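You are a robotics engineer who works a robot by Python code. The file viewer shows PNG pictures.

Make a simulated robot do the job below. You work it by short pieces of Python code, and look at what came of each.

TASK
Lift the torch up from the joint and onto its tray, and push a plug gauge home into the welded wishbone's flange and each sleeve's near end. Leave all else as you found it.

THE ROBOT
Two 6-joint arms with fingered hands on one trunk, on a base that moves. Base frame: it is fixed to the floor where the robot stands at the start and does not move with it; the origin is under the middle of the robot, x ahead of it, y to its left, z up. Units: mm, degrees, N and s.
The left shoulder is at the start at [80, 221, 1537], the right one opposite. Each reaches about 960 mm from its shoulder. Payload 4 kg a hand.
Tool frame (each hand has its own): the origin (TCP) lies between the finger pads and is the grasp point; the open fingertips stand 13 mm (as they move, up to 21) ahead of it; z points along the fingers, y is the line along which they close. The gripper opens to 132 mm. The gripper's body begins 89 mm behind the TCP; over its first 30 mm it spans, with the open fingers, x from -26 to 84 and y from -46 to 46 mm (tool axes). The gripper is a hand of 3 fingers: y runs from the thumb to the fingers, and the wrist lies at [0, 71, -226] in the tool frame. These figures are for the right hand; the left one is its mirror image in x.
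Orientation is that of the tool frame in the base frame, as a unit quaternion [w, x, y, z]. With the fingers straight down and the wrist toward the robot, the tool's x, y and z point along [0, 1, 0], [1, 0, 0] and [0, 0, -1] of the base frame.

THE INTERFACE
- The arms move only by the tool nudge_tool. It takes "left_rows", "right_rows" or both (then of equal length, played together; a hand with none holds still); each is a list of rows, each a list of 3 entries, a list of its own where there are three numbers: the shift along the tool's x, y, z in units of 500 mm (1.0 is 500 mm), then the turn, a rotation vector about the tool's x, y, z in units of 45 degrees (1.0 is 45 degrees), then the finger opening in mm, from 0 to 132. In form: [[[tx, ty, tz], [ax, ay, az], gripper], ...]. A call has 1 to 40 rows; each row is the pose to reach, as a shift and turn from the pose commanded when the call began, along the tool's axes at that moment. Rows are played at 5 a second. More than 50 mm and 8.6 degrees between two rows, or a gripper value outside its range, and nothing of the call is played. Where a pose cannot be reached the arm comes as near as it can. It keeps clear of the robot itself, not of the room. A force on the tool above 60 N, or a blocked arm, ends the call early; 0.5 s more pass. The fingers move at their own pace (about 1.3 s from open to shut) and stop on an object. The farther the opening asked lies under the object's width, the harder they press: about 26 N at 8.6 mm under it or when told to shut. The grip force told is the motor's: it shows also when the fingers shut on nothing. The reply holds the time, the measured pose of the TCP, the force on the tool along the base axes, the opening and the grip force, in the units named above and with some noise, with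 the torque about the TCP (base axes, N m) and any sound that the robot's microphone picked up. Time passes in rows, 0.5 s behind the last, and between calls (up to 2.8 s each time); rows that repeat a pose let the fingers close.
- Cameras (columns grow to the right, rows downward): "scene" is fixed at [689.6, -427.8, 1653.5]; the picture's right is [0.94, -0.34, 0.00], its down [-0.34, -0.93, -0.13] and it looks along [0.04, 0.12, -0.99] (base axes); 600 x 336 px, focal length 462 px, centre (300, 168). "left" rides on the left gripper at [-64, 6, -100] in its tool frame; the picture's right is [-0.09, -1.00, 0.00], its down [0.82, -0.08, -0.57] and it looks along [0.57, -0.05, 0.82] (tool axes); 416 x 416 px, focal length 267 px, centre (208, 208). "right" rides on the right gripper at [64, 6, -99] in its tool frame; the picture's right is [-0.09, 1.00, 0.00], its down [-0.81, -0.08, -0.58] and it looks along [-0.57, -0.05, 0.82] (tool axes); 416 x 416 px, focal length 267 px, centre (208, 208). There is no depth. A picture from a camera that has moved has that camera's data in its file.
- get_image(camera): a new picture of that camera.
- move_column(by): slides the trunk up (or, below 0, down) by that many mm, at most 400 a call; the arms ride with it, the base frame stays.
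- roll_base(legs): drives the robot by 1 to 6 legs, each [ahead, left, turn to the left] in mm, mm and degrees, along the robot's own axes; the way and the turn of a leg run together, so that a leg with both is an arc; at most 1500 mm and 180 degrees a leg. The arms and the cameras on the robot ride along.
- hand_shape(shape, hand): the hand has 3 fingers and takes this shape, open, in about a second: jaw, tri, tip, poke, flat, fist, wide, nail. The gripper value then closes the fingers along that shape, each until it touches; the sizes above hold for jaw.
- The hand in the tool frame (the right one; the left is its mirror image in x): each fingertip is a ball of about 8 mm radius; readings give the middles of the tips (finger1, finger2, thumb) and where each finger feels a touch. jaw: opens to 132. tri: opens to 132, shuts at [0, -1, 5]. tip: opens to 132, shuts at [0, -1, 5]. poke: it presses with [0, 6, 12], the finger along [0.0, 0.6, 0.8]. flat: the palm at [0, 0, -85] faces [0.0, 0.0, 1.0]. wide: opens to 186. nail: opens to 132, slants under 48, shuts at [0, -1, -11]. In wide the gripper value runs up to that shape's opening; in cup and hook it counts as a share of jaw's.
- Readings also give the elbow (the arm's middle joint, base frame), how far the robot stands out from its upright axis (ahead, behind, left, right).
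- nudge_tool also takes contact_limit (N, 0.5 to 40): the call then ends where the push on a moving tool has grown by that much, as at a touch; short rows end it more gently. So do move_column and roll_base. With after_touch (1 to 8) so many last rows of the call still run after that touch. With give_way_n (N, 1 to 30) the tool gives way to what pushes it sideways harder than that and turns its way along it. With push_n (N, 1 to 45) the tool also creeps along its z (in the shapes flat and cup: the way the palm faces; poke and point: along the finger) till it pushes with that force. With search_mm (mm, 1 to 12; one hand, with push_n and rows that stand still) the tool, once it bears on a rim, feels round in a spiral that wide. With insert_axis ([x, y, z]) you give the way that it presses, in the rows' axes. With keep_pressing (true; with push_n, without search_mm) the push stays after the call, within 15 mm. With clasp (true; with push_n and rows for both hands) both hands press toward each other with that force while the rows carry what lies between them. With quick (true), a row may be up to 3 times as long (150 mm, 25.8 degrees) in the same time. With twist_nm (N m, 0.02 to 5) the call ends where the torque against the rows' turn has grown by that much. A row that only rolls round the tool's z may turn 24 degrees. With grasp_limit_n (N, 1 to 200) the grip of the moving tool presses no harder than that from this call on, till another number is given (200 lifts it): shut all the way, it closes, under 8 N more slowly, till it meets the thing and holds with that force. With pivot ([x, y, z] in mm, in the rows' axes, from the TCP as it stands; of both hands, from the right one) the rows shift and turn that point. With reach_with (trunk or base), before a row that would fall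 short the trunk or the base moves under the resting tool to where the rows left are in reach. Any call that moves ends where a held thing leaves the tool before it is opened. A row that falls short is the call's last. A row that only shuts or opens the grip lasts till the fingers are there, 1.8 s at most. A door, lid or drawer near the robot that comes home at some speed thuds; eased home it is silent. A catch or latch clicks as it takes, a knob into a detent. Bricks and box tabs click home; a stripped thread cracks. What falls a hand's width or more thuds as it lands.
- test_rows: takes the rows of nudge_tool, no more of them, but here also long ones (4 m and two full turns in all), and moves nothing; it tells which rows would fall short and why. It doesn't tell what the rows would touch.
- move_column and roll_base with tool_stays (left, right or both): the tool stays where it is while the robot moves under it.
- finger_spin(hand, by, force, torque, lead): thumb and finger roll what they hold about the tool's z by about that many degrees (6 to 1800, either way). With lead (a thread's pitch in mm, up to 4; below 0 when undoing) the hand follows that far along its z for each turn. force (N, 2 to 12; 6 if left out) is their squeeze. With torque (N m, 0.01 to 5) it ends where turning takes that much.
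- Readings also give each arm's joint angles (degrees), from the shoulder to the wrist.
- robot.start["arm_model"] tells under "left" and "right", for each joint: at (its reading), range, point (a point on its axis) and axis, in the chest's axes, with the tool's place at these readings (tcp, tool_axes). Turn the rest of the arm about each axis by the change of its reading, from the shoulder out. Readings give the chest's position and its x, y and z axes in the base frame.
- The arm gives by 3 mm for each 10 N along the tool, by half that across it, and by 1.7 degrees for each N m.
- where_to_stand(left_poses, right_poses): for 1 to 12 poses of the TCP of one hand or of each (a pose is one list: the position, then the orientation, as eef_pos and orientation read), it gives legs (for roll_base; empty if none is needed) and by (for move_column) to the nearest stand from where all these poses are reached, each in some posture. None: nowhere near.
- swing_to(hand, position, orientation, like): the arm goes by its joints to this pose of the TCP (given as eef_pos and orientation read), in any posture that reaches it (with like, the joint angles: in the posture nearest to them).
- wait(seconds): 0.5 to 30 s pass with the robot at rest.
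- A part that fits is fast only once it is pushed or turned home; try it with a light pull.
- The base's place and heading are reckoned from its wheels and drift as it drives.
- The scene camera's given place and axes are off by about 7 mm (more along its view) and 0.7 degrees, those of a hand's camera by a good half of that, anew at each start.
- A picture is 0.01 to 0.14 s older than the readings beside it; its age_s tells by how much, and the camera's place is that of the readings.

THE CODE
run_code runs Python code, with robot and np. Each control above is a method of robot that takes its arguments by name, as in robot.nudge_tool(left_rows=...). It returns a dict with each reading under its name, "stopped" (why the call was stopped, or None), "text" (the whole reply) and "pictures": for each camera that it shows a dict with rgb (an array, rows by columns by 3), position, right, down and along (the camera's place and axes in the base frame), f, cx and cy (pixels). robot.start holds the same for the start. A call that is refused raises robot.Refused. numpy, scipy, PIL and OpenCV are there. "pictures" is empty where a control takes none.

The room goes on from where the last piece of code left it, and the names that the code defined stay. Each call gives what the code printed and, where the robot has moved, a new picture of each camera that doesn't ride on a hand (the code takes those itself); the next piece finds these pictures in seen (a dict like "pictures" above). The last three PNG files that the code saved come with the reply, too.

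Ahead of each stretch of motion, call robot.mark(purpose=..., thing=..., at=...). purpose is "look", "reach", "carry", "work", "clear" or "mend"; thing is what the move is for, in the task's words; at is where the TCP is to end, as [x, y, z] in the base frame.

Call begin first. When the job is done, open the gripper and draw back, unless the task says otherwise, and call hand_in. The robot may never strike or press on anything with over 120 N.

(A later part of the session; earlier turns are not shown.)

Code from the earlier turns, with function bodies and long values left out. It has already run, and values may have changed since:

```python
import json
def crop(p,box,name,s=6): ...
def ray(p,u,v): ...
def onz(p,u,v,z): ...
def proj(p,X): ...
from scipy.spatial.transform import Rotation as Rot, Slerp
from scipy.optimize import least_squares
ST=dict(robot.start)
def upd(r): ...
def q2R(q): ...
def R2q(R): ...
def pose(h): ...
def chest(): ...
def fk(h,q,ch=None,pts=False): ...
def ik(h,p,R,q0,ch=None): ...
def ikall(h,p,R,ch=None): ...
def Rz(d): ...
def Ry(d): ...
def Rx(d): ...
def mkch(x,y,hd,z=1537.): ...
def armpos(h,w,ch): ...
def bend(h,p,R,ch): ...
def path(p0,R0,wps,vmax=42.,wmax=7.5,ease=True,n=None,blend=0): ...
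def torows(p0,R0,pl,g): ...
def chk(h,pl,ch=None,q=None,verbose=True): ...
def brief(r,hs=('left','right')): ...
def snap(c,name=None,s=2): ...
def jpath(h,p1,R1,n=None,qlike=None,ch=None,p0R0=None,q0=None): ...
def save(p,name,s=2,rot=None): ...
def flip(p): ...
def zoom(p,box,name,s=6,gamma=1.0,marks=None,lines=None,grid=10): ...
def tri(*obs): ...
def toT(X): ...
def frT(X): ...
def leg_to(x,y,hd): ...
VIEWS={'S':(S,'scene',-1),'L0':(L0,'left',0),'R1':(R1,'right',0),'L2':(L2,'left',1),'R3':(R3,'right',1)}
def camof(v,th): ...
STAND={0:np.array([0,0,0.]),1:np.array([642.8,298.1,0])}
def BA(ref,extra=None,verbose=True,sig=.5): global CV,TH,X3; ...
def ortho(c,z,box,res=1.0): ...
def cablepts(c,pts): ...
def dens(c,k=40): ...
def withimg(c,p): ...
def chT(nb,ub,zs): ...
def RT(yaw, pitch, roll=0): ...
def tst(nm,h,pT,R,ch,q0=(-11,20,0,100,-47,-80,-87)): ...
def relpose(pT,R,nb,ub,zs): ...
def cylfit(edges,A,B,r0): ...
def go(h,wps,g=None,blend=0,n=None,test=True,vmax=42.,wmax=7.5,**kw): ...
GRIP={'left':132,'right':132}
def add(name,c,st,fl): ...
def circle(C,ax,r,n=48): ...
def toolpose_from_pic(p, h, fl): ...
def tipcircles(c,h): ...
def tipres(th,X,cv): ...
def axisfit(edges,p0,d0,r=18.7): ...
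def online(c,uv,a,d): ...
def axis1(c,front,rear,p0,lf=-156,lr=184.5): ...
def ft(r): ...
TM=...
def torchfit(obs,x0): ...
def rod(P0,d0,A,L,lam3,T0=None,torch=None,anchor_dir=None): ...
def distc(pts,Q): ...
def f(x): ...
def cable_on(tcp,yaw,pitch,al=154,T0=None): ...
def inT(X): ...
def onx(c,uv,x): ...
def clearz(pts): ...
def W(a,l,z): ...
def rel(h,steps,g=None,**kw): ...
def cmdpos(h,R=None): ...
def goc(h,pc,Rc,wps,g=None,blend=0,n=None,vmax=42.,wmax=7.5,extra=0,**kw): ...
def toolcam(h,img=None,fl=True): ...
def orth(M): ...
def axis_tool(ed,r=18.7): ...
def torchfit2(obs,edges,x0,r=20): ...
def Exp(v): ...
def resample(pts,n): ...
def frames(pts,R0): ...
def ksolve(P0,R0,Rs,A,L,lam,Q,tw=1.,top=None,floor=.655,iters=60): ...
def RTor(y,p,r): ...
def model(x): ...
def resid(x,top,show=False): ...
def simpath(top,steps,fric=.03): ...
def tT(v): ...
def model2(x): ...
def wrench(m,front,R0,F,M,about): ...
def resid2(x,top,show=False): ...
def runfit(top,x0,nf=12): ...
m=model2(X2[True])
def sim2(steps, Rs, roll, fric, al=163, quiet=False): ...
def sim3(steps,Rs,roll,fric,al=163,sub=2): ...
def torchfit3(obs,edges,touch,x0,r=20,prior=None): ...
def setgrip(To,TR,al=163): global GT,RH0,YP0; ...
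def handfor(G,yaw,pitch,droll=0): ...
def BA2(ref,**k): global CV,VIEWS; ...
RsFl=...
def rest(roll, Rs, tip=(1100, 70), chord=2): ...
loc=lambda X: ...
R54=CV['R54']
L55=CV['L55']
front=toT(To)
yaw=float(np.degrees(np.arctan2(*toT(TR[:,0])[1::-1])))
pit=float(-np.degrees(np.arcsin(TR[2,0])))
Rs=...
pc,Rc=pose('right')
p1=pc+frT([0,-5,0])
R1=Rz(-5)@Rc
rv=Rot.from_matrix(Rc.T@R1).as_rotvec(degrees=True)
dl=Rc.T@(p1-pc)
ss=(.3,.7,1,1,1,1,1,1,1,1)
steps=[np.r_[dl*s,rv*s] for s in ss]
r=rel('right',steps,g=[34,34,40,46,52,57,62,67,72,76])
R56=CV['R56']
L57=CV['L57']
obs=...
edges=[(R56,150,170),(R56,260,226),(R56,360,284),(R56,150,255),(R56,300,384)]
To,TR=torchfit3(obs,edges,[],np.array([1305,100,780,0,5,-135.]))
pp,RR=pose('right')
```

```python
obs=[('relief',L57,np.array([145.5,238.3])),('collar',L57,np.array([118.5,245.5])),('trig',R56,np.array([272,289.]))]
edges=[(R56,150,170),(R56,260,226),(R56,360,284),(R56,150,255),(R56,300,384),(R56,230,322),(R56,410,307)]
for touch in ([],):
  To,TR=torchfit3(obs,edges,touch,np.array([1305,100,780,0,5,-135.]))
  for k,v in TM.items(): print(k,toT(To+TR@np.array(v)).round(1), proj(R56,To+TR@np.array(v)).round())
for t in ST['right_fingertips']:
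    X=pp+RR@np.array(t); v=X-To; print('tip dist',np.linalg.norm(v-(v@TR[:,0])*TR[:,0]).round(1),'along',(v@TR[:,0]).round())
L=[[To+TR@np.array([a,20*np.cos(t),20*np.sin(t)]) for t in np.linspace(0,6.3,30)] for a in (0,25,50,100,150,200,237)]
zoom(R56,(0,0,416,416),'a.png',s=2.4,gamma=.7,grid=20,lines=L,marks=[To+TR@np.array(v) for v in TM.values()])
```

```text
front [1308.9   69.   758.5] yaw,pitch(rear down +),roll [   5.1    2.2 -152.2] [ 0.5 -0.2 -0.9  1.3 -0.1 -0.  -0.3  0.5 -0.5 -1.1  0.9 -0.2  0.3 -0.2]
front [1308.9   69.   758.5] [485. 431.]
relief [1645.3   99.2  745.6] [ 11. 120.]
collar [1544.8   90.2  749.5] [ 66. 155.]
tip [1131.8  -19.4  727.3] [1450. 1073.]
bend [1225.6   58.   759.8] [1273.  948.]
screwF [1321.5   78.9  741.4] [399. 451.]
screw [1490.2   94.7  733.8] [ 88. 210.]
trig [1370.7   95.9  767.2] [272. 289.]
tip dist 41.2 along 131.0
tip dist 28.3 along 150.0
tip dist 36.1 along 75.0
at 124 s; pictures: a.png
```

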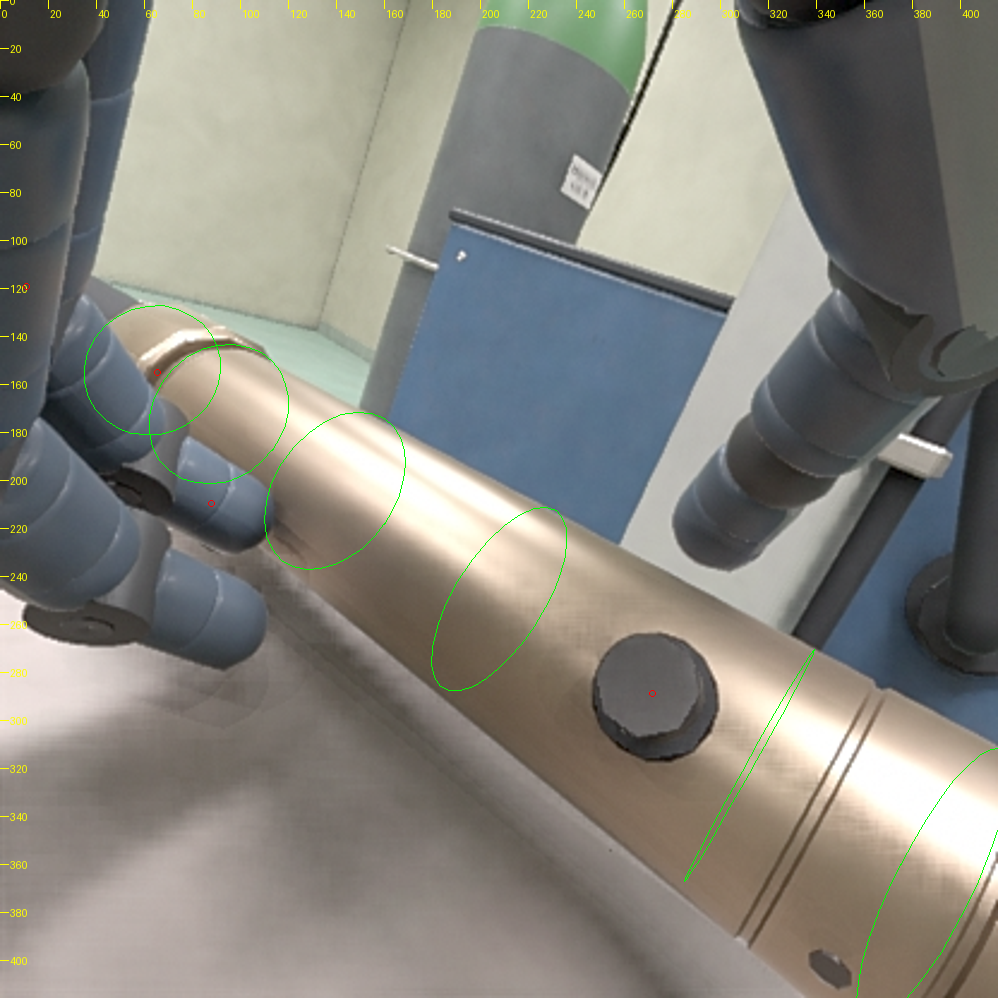

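```python
# angular check from the small screw
oo,e=ray(R56,346,403)
a=TR[:,0]; w=oo-To; ep=e-(e@a)*a; wp=w-(w@a)*a
tt=np.roots([ep@ep,2*ep@wp,wp@wp-20.3**2]).min(); X=oo+tt*e; l=TR.T@(X-To); print('screw in torch frame',l.round(1),np.degrees(np.arctan2(l[1],l[2])).round(1))
ch=chT(708,461,1264.6); q0=ST['right_joint angles']
pc,Rc=pose('right')
def angs(R):
    f=lambda x:Rot.from_matrix(RT(*x).T@R).as_rotvec()
    return least_squares(f,[0,0,0]).x.round(1)
print('now',angs(Rc))
for y,p,ro in [(-15,25,0),(-15,22,-5),(-10,25,-5),(-20,25,-5)]:
    R=RT(y,p,ro)
    for P in ([1405,85,753],[1405,113,753]):
        tst(str((y,p,ro)),'right',P,R,ch,q0)
    print('  axes',toT(R[:,0]).round(2),toT(R[:,1]).round(2),toT(R[:,2]).round(2),'cam',(np.array(P)+toT(R@[64,6,-99])).round())
```

```text
screw in torch frame [ 32.  -13.2  15.4] -40.6
now [-42.7  35.2 -24. ]
(-15, 25, 0) [  7.  27.   0.  71. -43. -83. -73.] err 0 elbow [990. 218. 947.]
(-15, 25, 0) [  4.  26.   0.  72. -44. -85. -71.] err 0 elbow [988. 228. 946.]
  axes [-0.88  0.23 -0.42] [0.26 0.97 0.  ] [ 0.41 -0.11 -0.91] cam [1310.  145.  816.]
(-15, 22, -5) [  5.  29.   0.  67. -48. -85. -73.] err 0 elbow [1004.  222.  956.]
(-15, 22, -5) [  2.  29.   0.  67. -48. -87. -71.] err 0 elbow [1002.  233.  955.]
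  axes [-0.9   0.21 -0.37] [ 0.26  0.96 -0.09] [ 0.34 -0.18 -0.92] cam [1315.  149.  820.]
(-10, 25, -5) [  6.  26.   0.  72. -47. -79. -76.] err 0 elbow [984. 222. 944.]
(-10, 25, -5) [  3.  25.   0.  72. -48. -82. -74.] err 0 elbow [983. 232. 943.]
  axes [-0.9   0.12 -0.42] [ 0.17  0.98 -0.09] [ 0.4  -0.15 -0.9 ] cam [1309.  142.  815.]
(-20, 25, -5) [  4.  29.   0.  67. -50. -87. -67.] err 0 elbow [1002.  225.  955.]
(-20, 25, -5) [  1.  29.   0.  67. -50. -89. -65.] err 0 elbow [1002.  236.  955.]
  axes [-0.86  0.28 -0.42] [ 0.34  0.94 -0.09] [ 0.37 -0.22 -0.9 ] cam [1315.  158.  815.]
at 124 s; pictures: none, as the robot has not moved
```

```python
R1=RT(-15,22,-5)
P2=frT([1405,117,753])
robot.mark(purpose='carry',thing='torch',at=P2.tolist())
r=go('right',[(frT([1405,85,753]),R1),(P2,R1)],g=76,vmax=10,wmax=6,contact_limit=14)
ft(r)
add('R58','right',4,True); add('L59','left',4,False)
zoom(CV['R58'],(0,0,416,416),'a.png',s=2.4,gamma=.7,grid=20)
zoom(CV['L59'],(30,190,230,320),'b.png',s=6.4,gamma=.7,grid=10)
```

```text
t 127.3 stopped: None
right [971.1, -1016.3, 752.3] [0.136, 0.53, 0.825, -0.143] F [-2.5, -3.6, 1.4] T [-0.02, -0.01, 0.01] w 75.3 0.1 q [1.9, 27.3, 0.0, 70.4, -48.9, -88.5, -71.6]
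base [804.3, -259.2, -51.0] chest [806.2, -264.9, 1263.5]
  > right_touch: [[16.4, 47.7, 9.8], -, [2.9, -41.5, 5.7]]
  > right joints allow a turn about the tool's z of: [260.0, -90.0]
TCP in table frame [1401.1  112.7  752.3] tips [[12.0, 43.5, 6.2], [-12.0, 45.3, 4.6], [0.4, -48.1, 4.1]]
T-frame F [ 1.217 -4.211  1.4  ] T [-0.005 -0.022  0.01 ] | tool F [-2.529 -3.842 -0.105] T [-0.004 -0.023 -0.007]
pic 58 right [ 943.4 -922.2  819.2] [ 0.241 -0.81  -0.535]
pic 59 left [1396.1 -420.  1192.5] [-0.048 -0.892 -0.45 ]
at 128 s; pictures: scene, a.png, b.png
```

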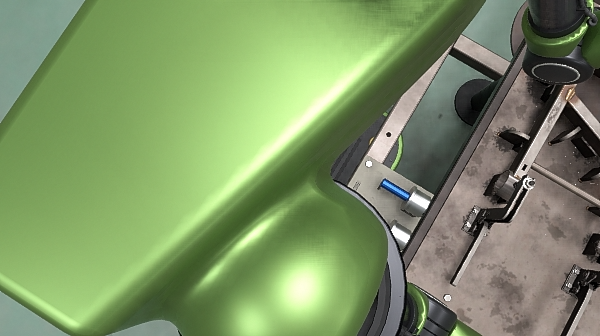

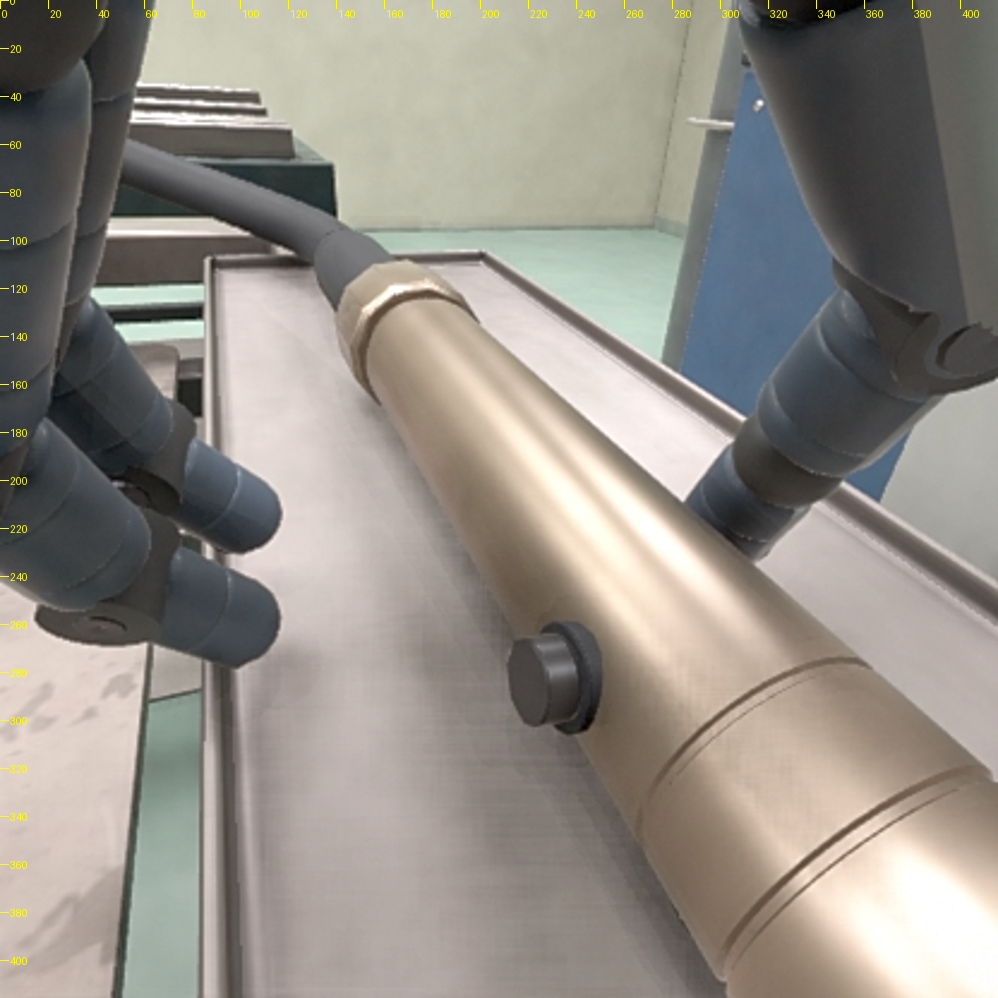

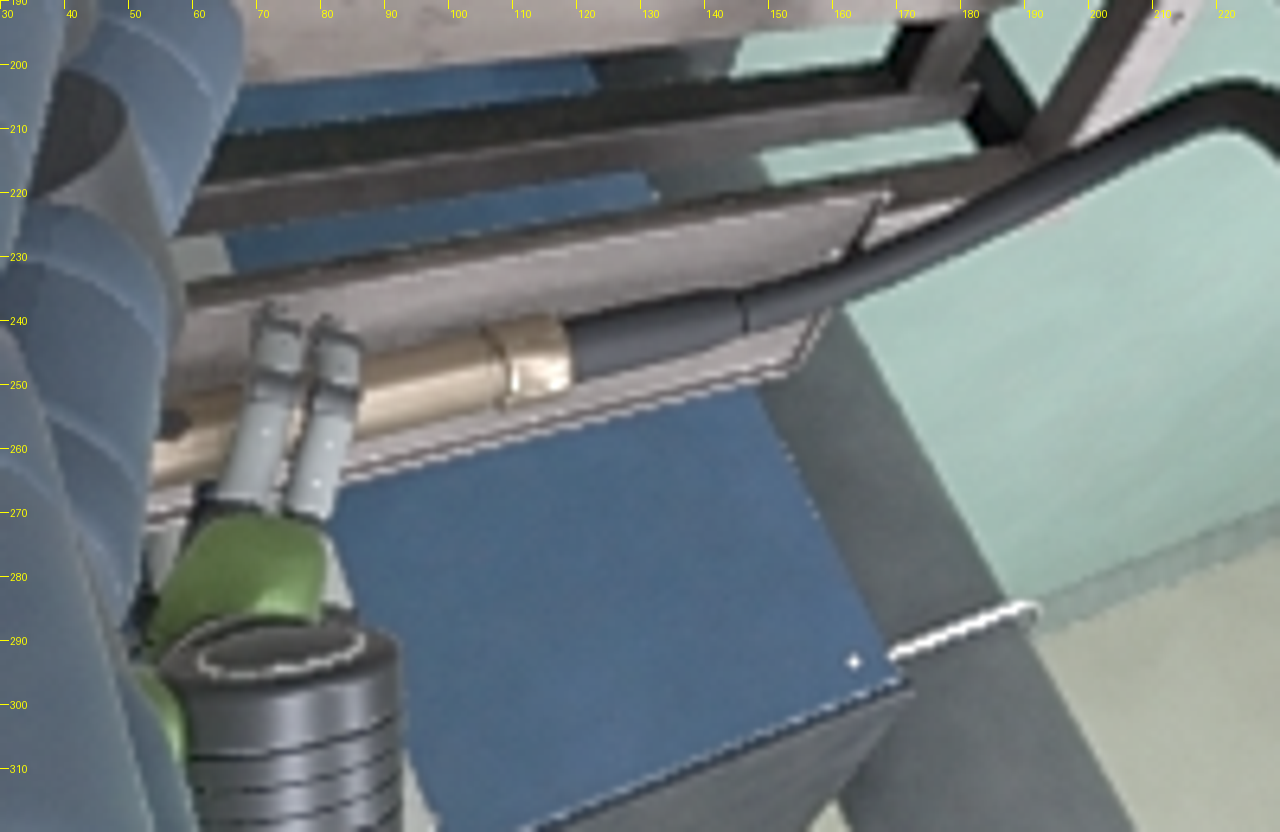

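```python
R58=CV['R58'];L59=CV['L59']
obs=[('relief',L59,np.array([146.3,238.5])),('collar',L59,np.array([118.7,244.5])),('trig',R58,np.array([224,283.]))]
edges=[(R58,210,143),(R58,285,209),(R58,365,278),(R58,165,180),(R58,210,254),(R58,290,388),(R58,265,348)]
To,TR=torchfit3(obs,edges,[],np.array([1305,100,760,0,2,-155.]))
for k,v in TM.items(): print(k,toT(To+TR@np.array(v)).round(1), proj(R58,To+TR@np.array(v)).round())
pp,RR=pose('right')
for t in ST['right_fingertips']:
    X=pp+RR@np.array(t); v=X-To; print(toT(X).round(1),'tip dist',np.linalg.norm(v-(v@TR[:,0])*TR[:,0]).round(1),'along',(v@TR[:,0]).round())
for uv in [(86,107),(201,105),(86,250),(86,410),(300,170),(410,245)]: print(uv,toT(onz(R58,*uv,731)).round(1))
```

```text
front [1309.1   84.7  742.9] yaw,pitch(rear down +),roll [   2.8   -1.2 -178.5] [ 0.3  0.2 -0.9  0.7 -0.2 -0.   0.5  0.1  0.2 -0.1  0.   0.4  0.5 -0.2]
front [1309.1   84.7  742.9] [438. 460.]
relief [1646.7  101.2  750.1] [139. 106.]
collar [1545.8   96.3  748. ] [162. 133.]
tip [1130.4   -5.7  736.8] [-986. -641.]
bend [1225.5   76.7  741. ] [161574. 182846.]
screwF [1323.5   85.9  724.5] [357. 423.]
screw [1492.9   94.2  726.9] [181. 180.]
trig [1371.4  111.8  744.9] [224. 283.]
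[1404.1  155.8  738.1] tip dist 66.8 along 98.0
[1425.6  152.7  748.4] tip dist 62.3 along 120.0
[1389.3   65.9  752.8] tip dist 24.2 along 79.0
(86, 107) [1735.2  162.8  731. ]
(201, 105) [1729.7   -6.2  731. ]
(86, 250) [1422.8  162.1  731. ]
(86, 410) [1351.7  162.   731. ]
(300, 170) [1476.7   -6.5  731. ]
(410, 245) [1375.3   -4.2  731. ]
at 128 s; pictures: none, as the robot has not moved
```

```python
R1=RT(-15,22,5)
P2=frT([1401,134,753])
robot.mark(purpose='carry',thing='torch',at=P2.tolist())
r=go('right',[(frT([1401,119,753.5]),RT(-15,22,1)),(P2,R1)],g=76,vmax=6,wmax=4,contact_limit=14)
ft(r)
add('R60','right',4,True); add('L61','left',4,False)
zoom(CV['R60'],(0,0,416,416),'a.png',s=2.4,gamma=.7,grid=20)
zoom(CV['L61'],(30,190,230,320),'b.png',s=6.4,gamma=.7,grid=10)
```

```text
t 129.6 stopped: None
right [989.1, -1002.6, 753.8] [0.184, 0.541, 0.818, -0.067] F [-2.9, -1.3, 0.4] T [-0.02, 0.05, 0.0] w 76.3 0.0 q [3.5, 25.8, 0.0, 75.0, -38.5, -88.9, -72.8]
base [804.3, -259.2, -51.0] chest [806.1, -264.9, 1263.4]
  > right_touch: [-, -, [1.9, -40.0, 4.4]]
  > right joints allow a turn about the tool's z of: [260.0, -90.0]
TCP in table frame [1401.9  135.3  753.8] tips [[12.1, 46.1, 4.6], [-12.0, 45.3, 4.6], [0.7, -47.4, 5.0]]
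T-frame F [-0.82 -3.07  0.4 ] T [-0.051  0.016  0.   ] | tool F [-0.261 -3.13  -0.631] T [ 0.05   0.002 -0.02 ]
pic 60 right [ 948.9 -914.6  822.2] [ 0.339 -0.765 -0.548]
pic 61 left [1396.3 -419.9 1192.5] [-0.048 -0.892 -0.45 ]
at 130 s; pictures: scene, a.png, b.png
```

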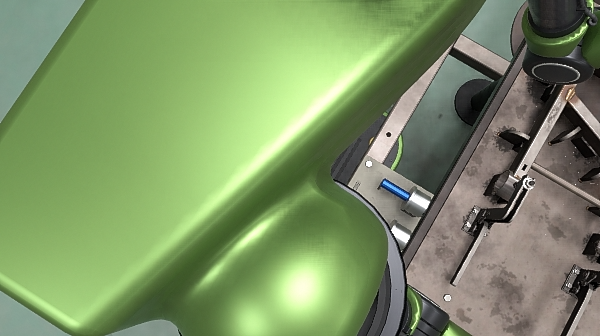

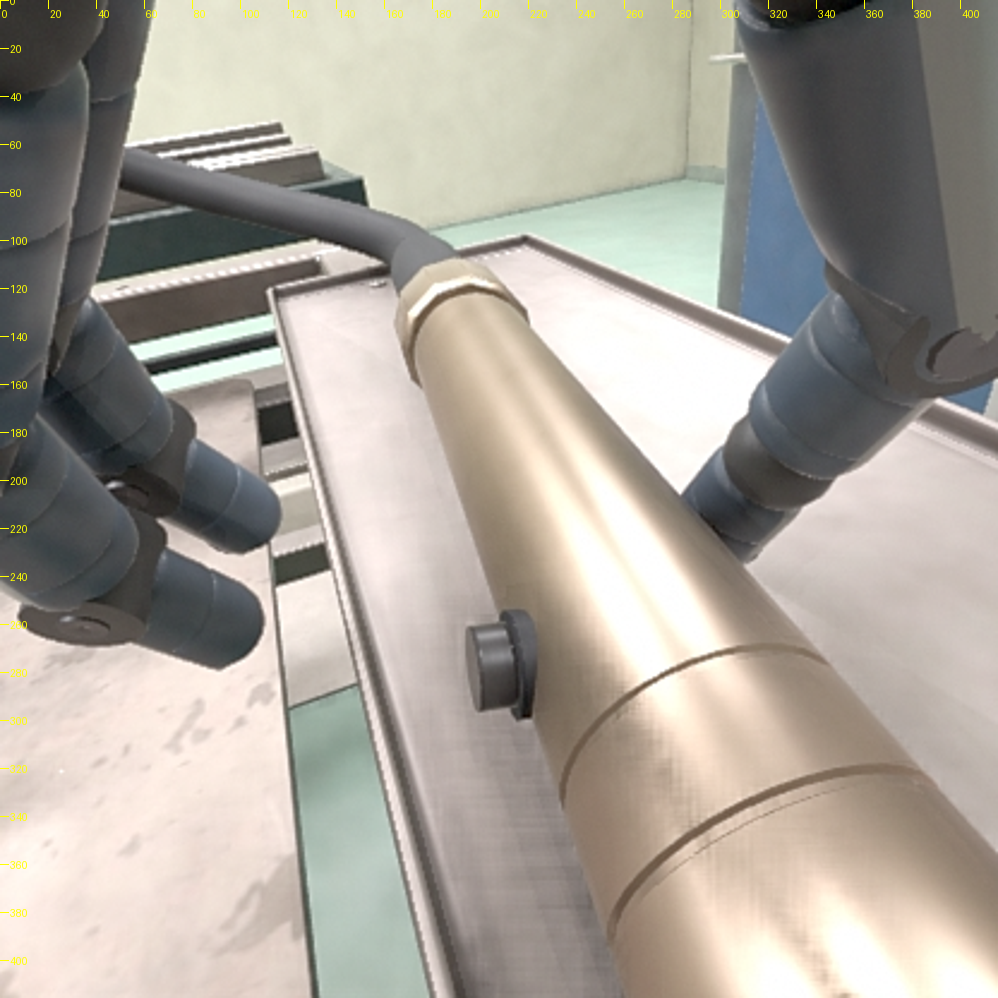

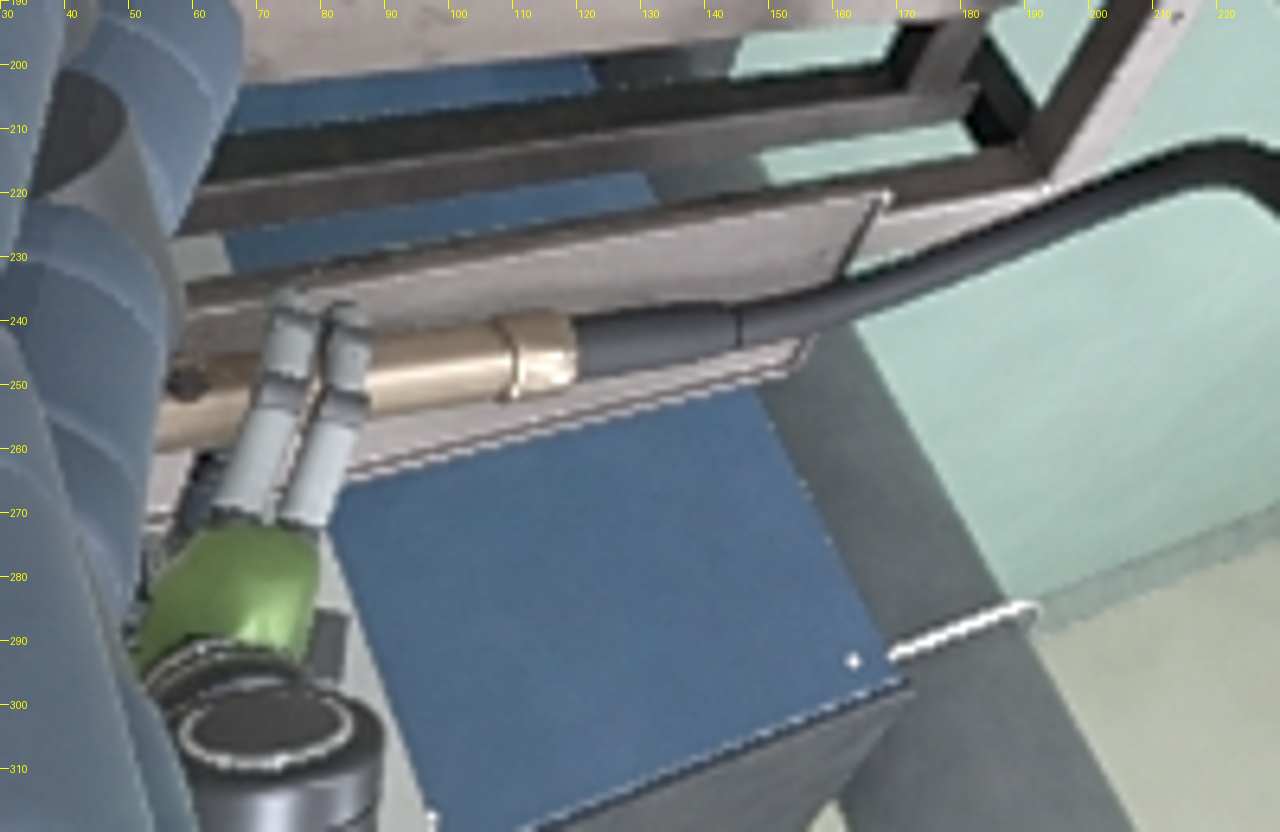

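```python
R60=CV['R60'];L61=CV['L61']
obs=[('relief',L61,np.array([145.5,240.8])),('collar',L61,np.array([119.3,244.3])),('trig',R60,np.array([205,277.]))]
edges=[(R60,225,140),(R60,283,207),(R60,347,277),(R60,390,325),(R60,185,188),(R60,205,244),(R60,235,335),(R60,254,390)]
To,TR=torchfit3(obs,edges,[],np.array([1305,100,760,0,2,-165.]))
for k,v in TM.items(): print(k,toT(To+TR@np.array(v)).round(1), proj(R60,To+TR@np.array(v)).round())
print(list(VIEWS.keys()))
G1=frT([905,422,762])
for k in CV:
    try:
        c=CV[k]; uv=proj(c,G1); d=G1-np.array(c['position'])
        if d@np.array(c['along'])>0 and 0<uv[0]<c['rgb'].shape[1] and 0<uv[1]<c['rgb'].shape[0]: print(k,uv.round(),np.linalg.norm(d).round(),toT(np.array(c['position'])).round())
    except Exception as e: print(k,e)
```

```text
front [1261.4  124.4  838.6] yaw,pitch(rear down +),roll [  14.1    5.2 -236.2] [ 1.8 -4.4 -4.8  6.8 -0.  -0.2 -2.5 -0.9 -0.3 -0.1 -0.3  0.1 -0.1 -0.3 -0.7]
front [1261.4  124.4  838.6] [-82. 195.]
relief [1587.9  206.3  807.7] [38. 80.]
collar [1490.3  181.8  816.9] [48. 70.]
tip [1101.7   37.4  922.9] [-21. 229.]
bend [1181.1  101.9  849.6] [-19. 143.]
screwF [1277.8  112.5  826.9] [-593.  206.]
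screw [1441.8  152.5  810.7] [110.  82.]
trig [1317.7  152.3  812.9] [205. 277.]
['S', 'L0', 'R1', 'L2', 'R3', 'L4', 'R5', 'L6', 'R7', 'L8', 'R9', 'L10', 'R11', 'R12', 'L13', 'R14', 'L15', 'R16', 'L17', 'R18', 'L19', 'R20', 'L21', 'R22', 'R23', 'R24', 'R25', 'R26', 'R27', 'R28', 'L29', 'R30', 'L31', 'R32', 'L33', 'R34', 'L35', 'R36', 'L37', 'R38', 'L39', 'R40', 'L41', 'R42', 'L43', 'R44', 'L45', 'R46', 'L47', 'R48', 'L49', 'R50', 'L51', 'R52', 'L53', 'R54', 'L55', 'R56', 'L57', 'R58', 'L59', 'R60', 'L61']
S [395. 188.] 913.0 [ 778.  273. 1654.]
R1 [303. 345.] 687.0 [ 453.  202. 1231.]
at 130 s; pictures: none, as the robot has not moved
```

```python
To,TR=torchfit3(obs,edges,[],np.array([1309,120,745,-6,0,-172.]))
for k,v in TM.items(): print(k,toT(To+TR@np.array(v)).round(1), proj(R60,To+TR@np.array(v)).round())
S=CV['S']
zoom(S,(340,140,480,300),'a.png',s=7,gamma=.9,grid=10)
zoom(CV['R1'],(250,290,416,416),'b.png',s=7,gamma=.9,grid=10)
Snow=withimg(S,seen['scene'])
zoom(Snow,(340,130,600,336),'c.png',s=5,gamma=.8,grid=10)
```

```text
front [1316.2  124.   745.7] yaw,pitch(rear down +),roll [  -7.1   -0.  -191. ] [ 0.2 -0.1 -0.3  0.3  0.1 -0.   0.3 -0.2  0.1  0.1  0.1 -0.3 -0.  -0.1 -0.2]
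front [1316.2  124.   745.7] [374. 452.]
relief [1651.6   82.4  745.8] [176. 110.]
collar [1551.4   94.8  745.8] [189. 133.]
tip [1124.7   66.9  761.1] [-227. -123.]
bend [1232.3  130.4  746.4] [-1030. -1803.]
screwF [1329.6  118.7  727.3] [336. 407.]
screw [1497.9   97.6  726.1] [208. 174.]
trig [1382.1  139.6  741.1] [205. 277.]
at 130 s; pictures: a.png, b.png, c.png
```

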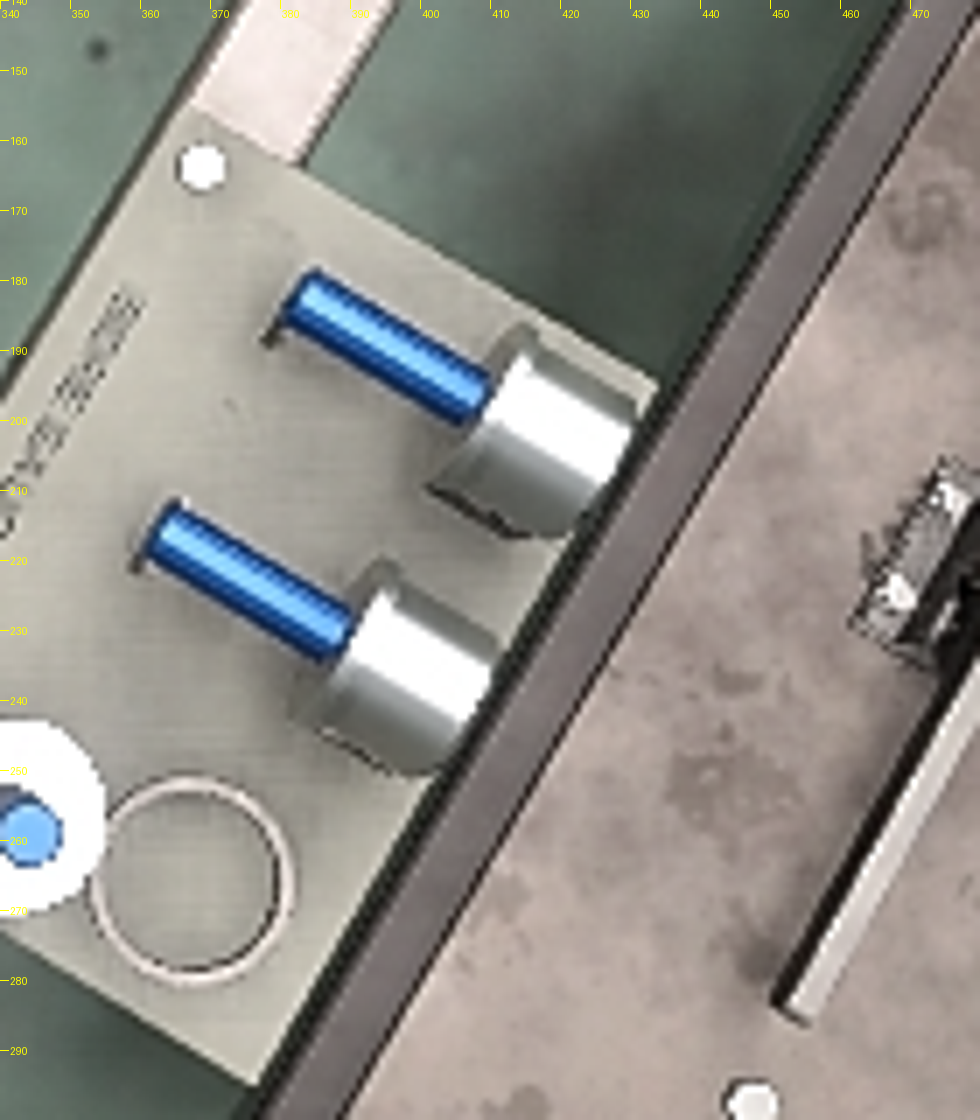

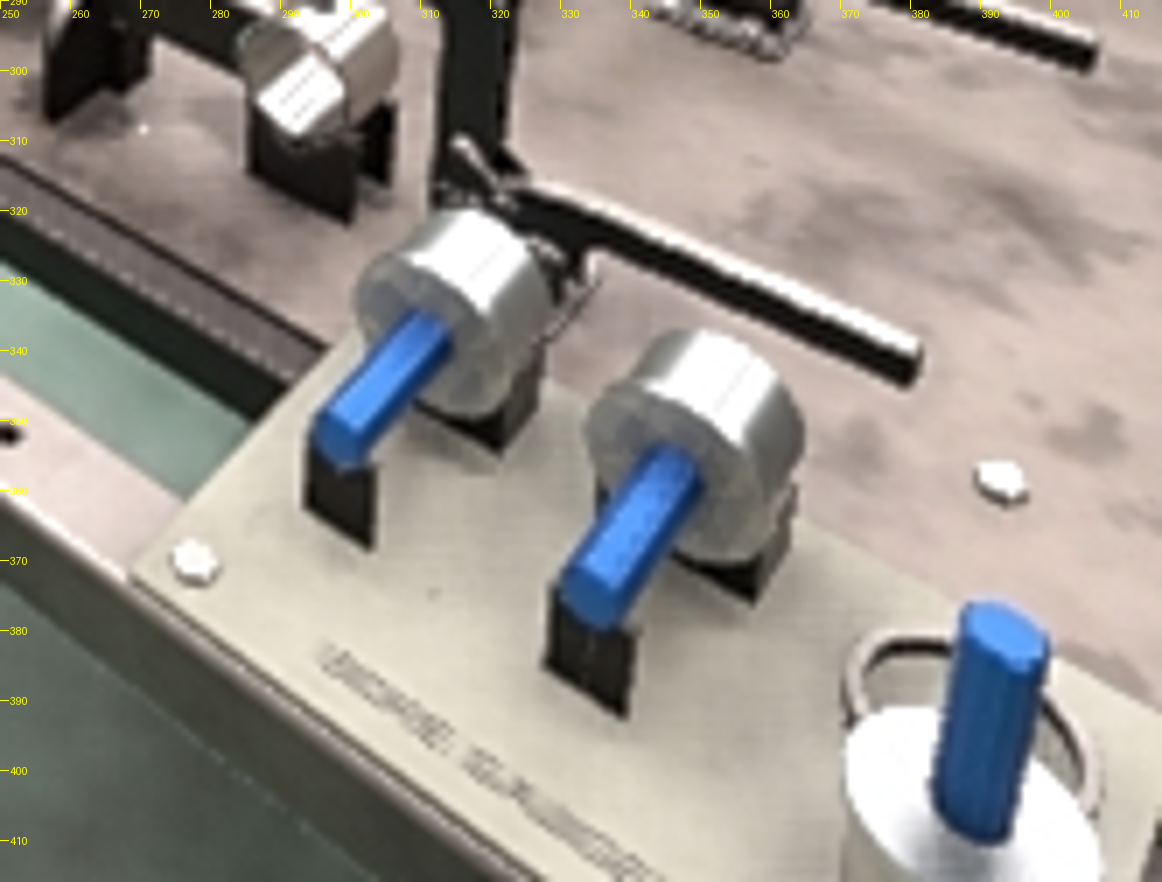

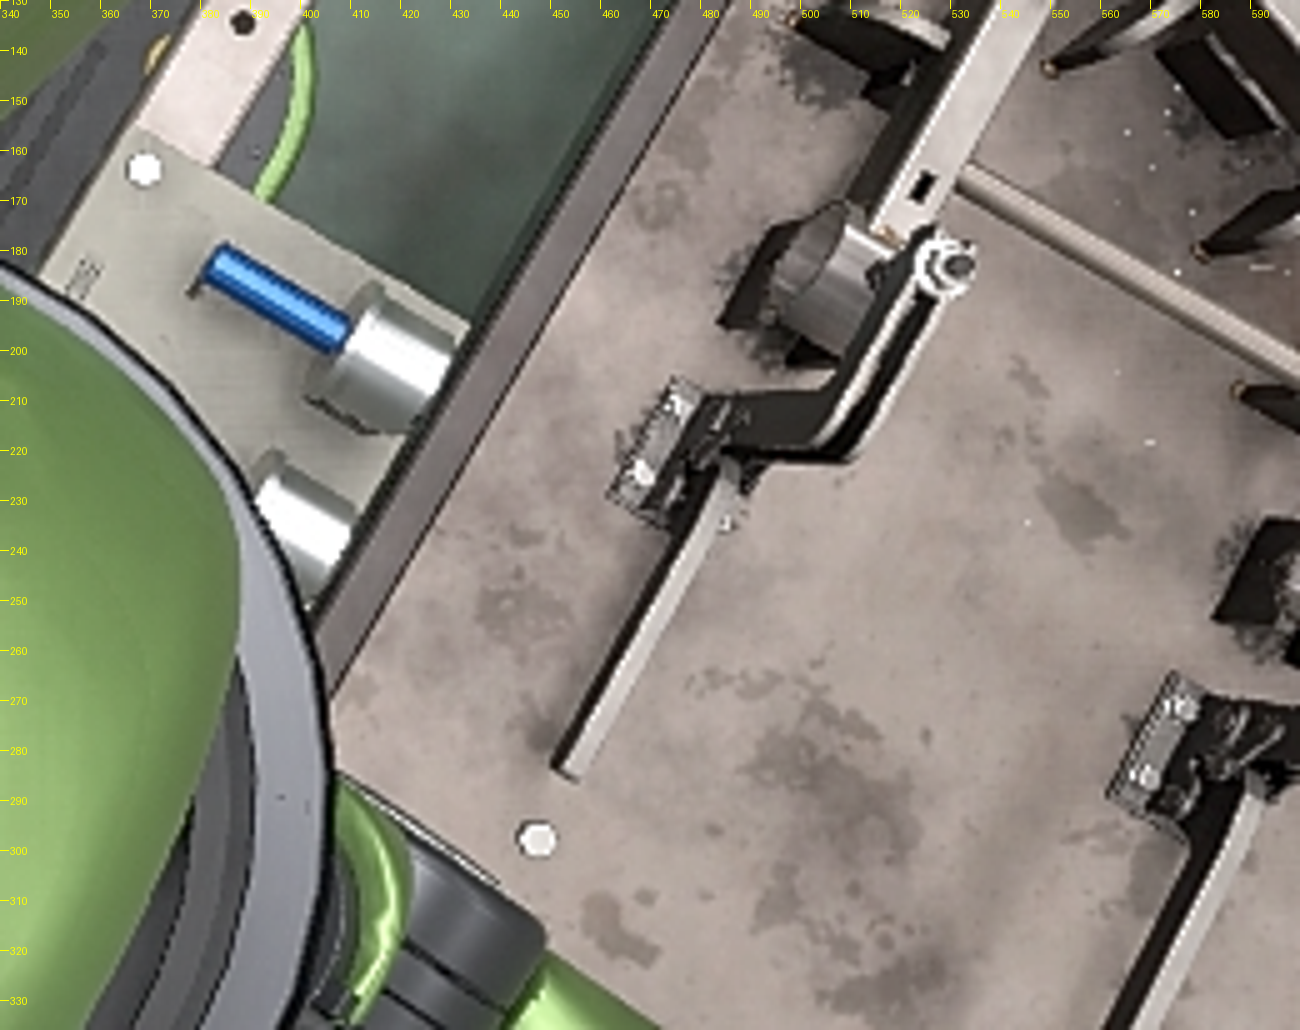

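```python
am=robot.start['arm_model']['right']; 
print(json.dumps(am)[:1500])
print(STAND)
for nb,ub,zs in [(580,700,1330),(600,750,1300),(620,800,1300),(560,750,1300)]:
    ch=chT(nb,ub,zs); print('---',nb,ub,zs)
    for y in (0,-30): tst('up y%d'%y,'right',[881,258,795],RT(y,15),ch)
    for y in (0,30,60): tst('fl y%d'%y,'right',[1145,915,730],RT(y,15),ch)
    tst('g1','right',[915,422,762],RT(0,20),ch); tst('g2','right',[915,347,762],RT(0,20),ch);tst('g2up','right',[915,347,860],RT(0,20),ch)
    tst('s1','right',[1070,561,699],RT(0,20),ch); tst('s2','right',[1315,560,699],RT(0,20),ch)
```

```text
{"at": [32.62, 13.6, 0.0, 66.92, -22.25, -113.99, -35.57], "range": [[-107.0, 107.0], [-66.0, 124.0], [0.0, 0.0], [2.0, 147.0], [-164.0, 164.0], [-115.0, 115.0], [-172.0, 172.0]], "point": [[75.5, -218.4, 104.3], [75.7, -218.5, 0.7], [98.3, -232.9, -108.6], [182.1, -286.5, -354.5], [267.9, -341.4, -409.6], [461.2, -465.1, -447.2], [416.5, -465.2, -501.0]], "axis": [[0.0028, -0.0015, -1.0], [-0.539, -0.8423, -0.0002], [0.0, 0.0, 0.0], [-0.539, -0.8423, -0.0002], [0.8313, -0.5319, -0.1615], [-0.4474, -0.8126, 0.3734], [-0.6393, -0.0013, -0.7689]], "slides": [false, false, false, false, false, false, false], "tcp": [391.5, -465.5, -673.1], "tool_axes": [[0.0002, 1.0, -0.0019], [1.0, -0.0002, 0.0045], [0.0045, -0.0019, -1.0]]}
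{0: array([0., 0., 0.]), 1: array([642.8, 298.1,   0. ]), 2: array([1110.5,   85. ,    0. ]), 3: array([ 753.1, -203.7,    0. ]), 4: array([ 804.4, -259.3,    0. ])}
--- 580 700 1330
up y0      [  43.  -24.    0.  127.  -21.  -66. -126.] err 0 elbow [573. 562. 973.]
up y-30    [ 33. -21.   0. 125. -39. -88. -91.] err 0 elbow [579. 533. 966.]
fl y0      [-50.  54.   0.  12. -34. -88. -27.] err 35 elbow [ 871.  728. 1139.]
fl y30     [-50.  52.   0.  12. -45. -73. -48.] err 2 elbow [ 868.  723. 1131.]
fl y60     [-47.  35.   0.  45. -41. -62. -84.] err 0 elbow [ 829.  659. 1045.]
g1         [ -4. -32.   0. 125. -42. -80. -76.] err 0 elbow [495. 468. 992.]
g2         [ 19. -30.   0. 124. -35. -66. -96.] err 0 elbow [514. 532. 987.]
g2up       [  19.  -28.    0.  140.  -32.  -80. -106.] err 0 elbow [525. 528. 982.]
s1         [-25.  -2.   0.  91. -44. -91. -58.] err 0 elbow [683. 490. 954.]
s2         [-15.  49.   0.  12. -50. -64. -44.] err 8 elbow [ 958.  557. 1113.]
--- 600 750 1300
up y0      [  55.  -19.    0.  129.  -13.  -69. -139.] err 0 elbow [630. 603. 934.]
up y-30    [  45.  -17.    0.  127.  -35.  -86. -104.] err 0 elbow [628. 583. 931.]
fl y0      [ -48.   43.    0.   36.  -36. -102.  -36.] err 0 elbow [ 868.  740. 1050.]
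fl y30     [-48.  30.   0.  58. -42. -89. -66.] err 0 elbow [830. 695. 996.]
fl y60     [-45.  23.   0.  69. -37. -71. -94.] err 0 elbow [811. 658. 971.]
g1         [ 13. -35.   0. 132. -36. -72. -92.] err 0 elbow [503. 572. 971.]
g2         [  36.  -29.    0.  129.  -25.  -63. -114.] err 0 elbow [559. 618. 955.]
g2up       [  36.  -26.    0.  143.  -22.  -80. -122.] err 0 elbow [578. 604. 945.]
s1         [-18.  -8.   0. 102. -44. -90. -66.] err 0 elbow [666. 525. 924.]
s2         [-10.  33.   0.  47. -45. -75. -62.] err 0 elbow [ 913.  572. 1007.]
--- 620 800 1300
up y0      [  64.  -14.    0.  125.   -6.  -69. -149.] err 0 elbow [678. 629. 928.]
up y-30    [  55.  -13.    0.  124.  -31.  -81. -112.] err 0 elbow [673. 620. 927.]
fl y0      [ -46.   30.    0.   59.  -38. -108.  -44.] err 0 elbow [852. 739. 994.]
fl y30     [-46.  21.   0.  73. -42. -92. -71.] err 0 elbow [819. 701. 964.]
fl y60     [-42.  15.   0.  81. -35. -72. -99.] err 0 elbow [800. 669. 948.]
g1         [  33.  -35.    0.  131.  -27.  -62. -110.] err 0 elbow [548. 678. 970.]
g2         [  50.  -26.    0.  127.  -14.  -59. -130.] err 0 elbow [617. 680. 947.]
g2up       [  50.  -22.    0.  141.  -13.  -77. -134.] err 0 elbow [634. 660. 938.]
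s1         [-10. -13.   0. 107. -43. -84. -72.] err 0 elbow [654. 571. 927.]
s2         [ -5.  27.   0.  57. -44. -74. -69.] err 0 elbow [903. 599. 983.]
--- 560 750 1300
up y0      [  48.  -15.    0.  126.  -17.  -72. -133.] err 0 elbow [599. 577. 929.]
up y-30    [  39.  -13.    0.  123.  -37.  -89. -100.] err 0 elbow [607. 558. 926.]
fl y0      [-46.  55.   0.  12. -36. -90. -31.] err 6 elbow [ 871.  766. 1118.]
fl y30     [-45.  37.   0.  47. -42. -84. -65.] err 0 elbow [ 821.  710. 1023.]
fl y60     [-42.  29.   0.  61. -37. -67. -95.] err 0 elbow [800. 672. 990.]
g1         [ 11. -28.   0. 128. -37. -76. -92.] err 0 elbow [500. 557. 952.]
g2         [  30.  -24.    0.  125.  -28.  -67. -109.] err 0 elbow [540. 588. 942.]
g2up       [  30.  -19.    0.  139.  -26.  -83. -118.] err 0 elbow [564. 574. 934.]
s1         [-16.  -2.   0.  96. -44. -89. -68.] err 0 elbow [663. 536. 924.]
s2         [-10.  49.   0.  17. -49. -64. -52.] err 0 elbow [ 945.  582. 1084.]
at 130 s; pictures: none, as the robot has not moved
```

```python
def PQ(pT,R):
    q=Rot.from_matrix(R).as_quat(); return [*frT(pT).tolist(),q[3],q[0],q[1],q[2]]
poses=[PQ([881,258,795],RT(-25,25)),PQ([881,258,880],RT(-25,25)),PQ([1145,915,730],RT(5,25)),PQ([1145,915,830],RT(5,25)),PQ([915,422,762],RT(0,20)),PQ([915,347,762],RT(0,20)),PQ([915,347,850],RT(0,20)),PQ([1070,561,699],RT(0,20)),PQ([1315,560,699],RT(0,20))]
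w=robot.where_to_stand(right_poses=poses); print(w['text'] if 'text' in w else w)
for nb,ub,zs in [(590,680,1265),(580,700,1265),(600,700,1265)]:
    ch=chT(nb,ub,zs); print('---',nb,ub,zs)
    tst('up','right',[881,258,795],RT(-25,25),ch); tst('up hi','right',[881,258,860],RT(-25,25),ch)
    for y in (0,10): tst('fl y%d'%y,'right',[1145,915,730],RT(y,25),ch)
    tst('g1','right',[915,422,762],RT(0,20),ch); tst('g2','right',[915,347,762],RT(0,20),ch);tst('g2up','right',[915,347,850],RT(0,20),ch)
    tst('s1','right',[1070,561,699],RT(0,20),ch); tst('s2','right',[1315,560,699],RT(0,20),ch)
F=frT([1145,915,688]); best=[]
for k in CV:
    c=CV[k]; uv=proj(c,F); d=F-np.array(c['position'])
    if d@np.array(c['along'])>0 and 0<uv[0]<c['rgb'].shape[1] and 0<uv[1]<c['rgb'].shape[0]: print(k,uv.round(),np.linalg.norm(d).round(),toT(np.array(c['position'])).round())
```

```text
legs: [[0.0, 450.0, 0.0]]
by: 100.0
--- 590 680 1265
up         [ 32. -30.   0. 139. -37. -81. -92.] err 0 elbow [542. 542. 921.]
up hi      [  32.  -25.    0.  147.  -37.  -92. -100.] err 6 elbow [568. 525. 909.]
fl y0      [-54.  57.   0.  12. -40. -93. -20.] err 5 elbow [ 867.  732. 1094.]
fl y10     [-54.  47.   0.  33. -43. -95. -34.] err 0 elbow [ 846.  702. 1035.]
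g1         [-11. -33.   0. 136. -43. -92. -78.] err 0 elbow [503. 427. 930.]
g2         [ 14. -32.   0. 136. -35. -77. -97.] err 0 elbow [507. 502. 928.]
g2up       [  14.  -26.    0.  147.  -34.  -91. -107.] err 11 elbow [542. 492. 913.]
s1         [ -28.   -3.    0.  102.  -45. -101.  -63.] err 0 elbow [690. 470. 889.]
s2         [-17.  37.   0.  46. -44. -81. -59.] err 0 elbow [917. 534. 991.]
--- 580 700 1265
up         [ 36. -26.   0. 137. -35. -81. -95.] err 0 elbow [554. 557. 912.]
up hi      [  36.  -22.    0.  146.  -35.  -92. -103.] err 0 elbow [578. 540. 903.]
fl y0      [-52.  52.   0.  21. -41. -96. -24.] err 0 elbow [ 856.  734. 1067.]
fl y10     [-52.  43.   0.  39. -44. -96. -38.] err 0 elbow [ 834.  704. 1017.]
g1         [ -4. -32.   0. 136. -41. -88. -83.] err 0 elbow [498. 468. 926.]
g2         [  19.  -30.    0.  135.  -32.  -75. -102.] err 0 elbow [517. 531. 921.]
g2up       [  19.  -24.    0.  147.  -31.  -90. -112.] err 1 elbow [548. 520. 908.]
s1         [-25.  -3.   0. 102. -44. -99. -66.] err 0 elbow [681. 489. 889.]
s2         [-15.  38.   0.  43. -44. -79. -60.] err 0 elbow [915. 547. 996.]
--- 600 700 1265
up         [ 39. -29.   0. 139. -34. -78. -98.] err 0 elbow [566. 575. 919.]
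up hi      [  39.  -24.    0.  147.  -33.  -89. -105.] err 4 elbow [589. 555. 908.]
fl y0      [ -54.   46.    0.   34.  -41. -102.  -27.] err 0 elbow [ 855.  719. 1032.]
fl y10     [-54.  39.   0.  46. -44. -99. -39.] err 0 elbow [ 839.  696. 1000.]
g1         [ -5. -35.   0. 138. -41. -87. -82.] err 0 elbow [497. 465. 937.]
g2         [  22.  -33.    0.  137.  -32.  -73. -103.] err 0 elbow [521. 544. 930.]
g2up       [  21.  -27.    0.  147.  -31.  -88. -112.] err 13 elbow [555. 529. 914.]
s1         [ -26.   -5.    0.  105.  -45. -100.  -65.] err 0 elbow [684. 481. 889.]
s2         [-15.  33.   0.  52. -44. -82. -63.] err 0 elbow [911. 542. 974.]
S [597.  54.] 1217.0 [ 778.  273. 1654.]
L0 [303. 265.] 1247.0 [ 110.  478. 1228.]
R1 [221. 262.] 1132.0 [ 453.  202. 1231.]
L2 [173. 352.] 763.0 [ 606.  904. 1229.]
R3 [ 24. 368.] 886.0 [ 608.  467. 1232.]
R30 [100. 218.] 415.0 [1151.  634.  993.]
R32 [ 57. 391.] 409.0 [1164.  647.  997.]
R36 [ 27. 320.] 904.0 [1166.  192. 1229.]
at 130 s; pictures: scene
```

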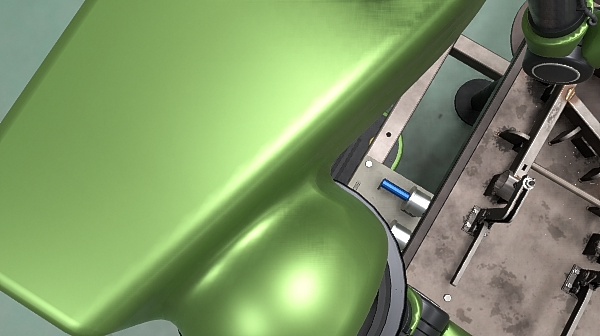

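```python
def vtest(stand,seq,h='right'):
    cur=np.r_[toT(np.array([*ST['robot x, y, heading'][:2],0]))[:2],ST['chest position'][2]]
    off=cur-np.array(stand,float); p0,R0=pose(h)
    rows=torows(p0,R0,[(frT(np.array(p)+off),R) for p,R in seq],GRIP[h])
    t=robot.test_rows(**{h+'_rows':rows})['text']; return t
for st in [(600,735,1300),(590,690,1300),(570,660,1320)]:
    print('==',st)
    pre=[([1100,st[1]-330,930],RT(-10,25))]
    print(vtest(st,pre+[([881,258,900],RT(-25,25)),([881,258,795],RT(-25,25)),([881,258,860],RT(-25,25)),([1000,560,900],RT(-10,25)),([1145,915,850],RT(5,25)),([1145,915,730],RT(5,25))])[:600])
    print(vtest(st,pre+[([915,422,850],RT(0,20)),([915,422,762],RT(0,20)),([915,347,762],RT(0,20)),([915,347,840],RT(0,20)),([1070,561,699],RT(0,20)),([1250,560,880],RT(0,20)),([1315,560,699],RT(0,20))])[:600])
zoom(CV['R30'],(40,150,180,290),'a.png',s=7,gamma=.8,grid=10)
zoom(CV['L2'],(120,300,230,400),'b.png',s=9,gamma=.8,grid=10)
```

```text
== (600, 735, 1300)
right hand would fall short: row 3, 4, 5, 6, 7 (row 3: the arm would meet the robot's body; short by 74.0 mm and 0.0 degrees; another posture of the arm reaches the last pose; with reach_with the robot looks for a place from which the rows are in reach)
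right fingertips at the last pose, as now bent (base frame): [[1314.0, -529.0, 683.0], [1329.0, -544.0, 693.0], [1255.0, -601.0, 689.0]]
right hand would fall short: row 4, 5, 6 (row 4: the arm would meet the robot's body; short by 66.0 mm and 0.0 degrees; another posture of the arm reaches the last pose; with reach_with the robot looks for a place from which the rows are in reach)
right fingertips at the last pose, as now bent (base frame): [[1150.0, -887.0, 652.0], [1164.0, -904.0, 660.0], [1085.0, -954.0, 657.0]]
== (590, 690, 1300)
right hand would fall short: row 2, 3, 4, 5, 6, 7 (row 2: joint 3 at its end (1 is at the shoulder); short by 34.0 mm and 2.0 degrees; the last pose is in reach with the trunk moved by -150.0 mm; with reach_with the robot looks for a place from which the rows are in reach)
right fingertips at the last pose, as now bent (base frame): [[1355.0, -508.0, 683.0], [1371.0, -523.0, 693.0], [1296.0, -580.0, 689.0]]
right hand would fall short: row 4, 5 (row 4: the arm would meet the robot's body; short by 19.0 mm and 0.0 degrees; another posture of the arm reaches the last pose; with reach_with the robot looks for a place from which the rows are in reach)
right fingertips at the last pose, as now bent (base frame): [[1191.0, -866.0, 652.0], [1205.0, -884.0, 660.0], [1126.0, -934.0, 657.0]]
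== (570, 660, 1320)
right hand would fall short: row 2, 3, 4, 5, 6, 7 (row 2: the arm would meet the robot's body; short by 22.0 mm and 1.0 degrees; the last pose is in reach with the trunk moved by -100.0 mm; with reach_with the robot looks for a place from which the rows are in reach)
right fingertips at the last pose, as now bent (base frame): [[1391.0, -504.0, 663.0], [1406.0, -520.0, 673.0], [1332.0, -577.0, 669.0]]
right hand would fall short: row 8 (row 8: the arm is stretched; short by 21.0 mm and 0.0 degrees; the last pose is in reach with the trunk moved by -150.0 mm; with reach_with the robot looks for a place from which the rows are in reach)
right fingertips at the last pose, as now bent (base frame): [[1227.0, -863.0, 632.0], [1241.0, -880.0, 640.0], [1162.0, -930.0, 637.0]]
at 130 s; pictures: scene, a.png, b.png
```

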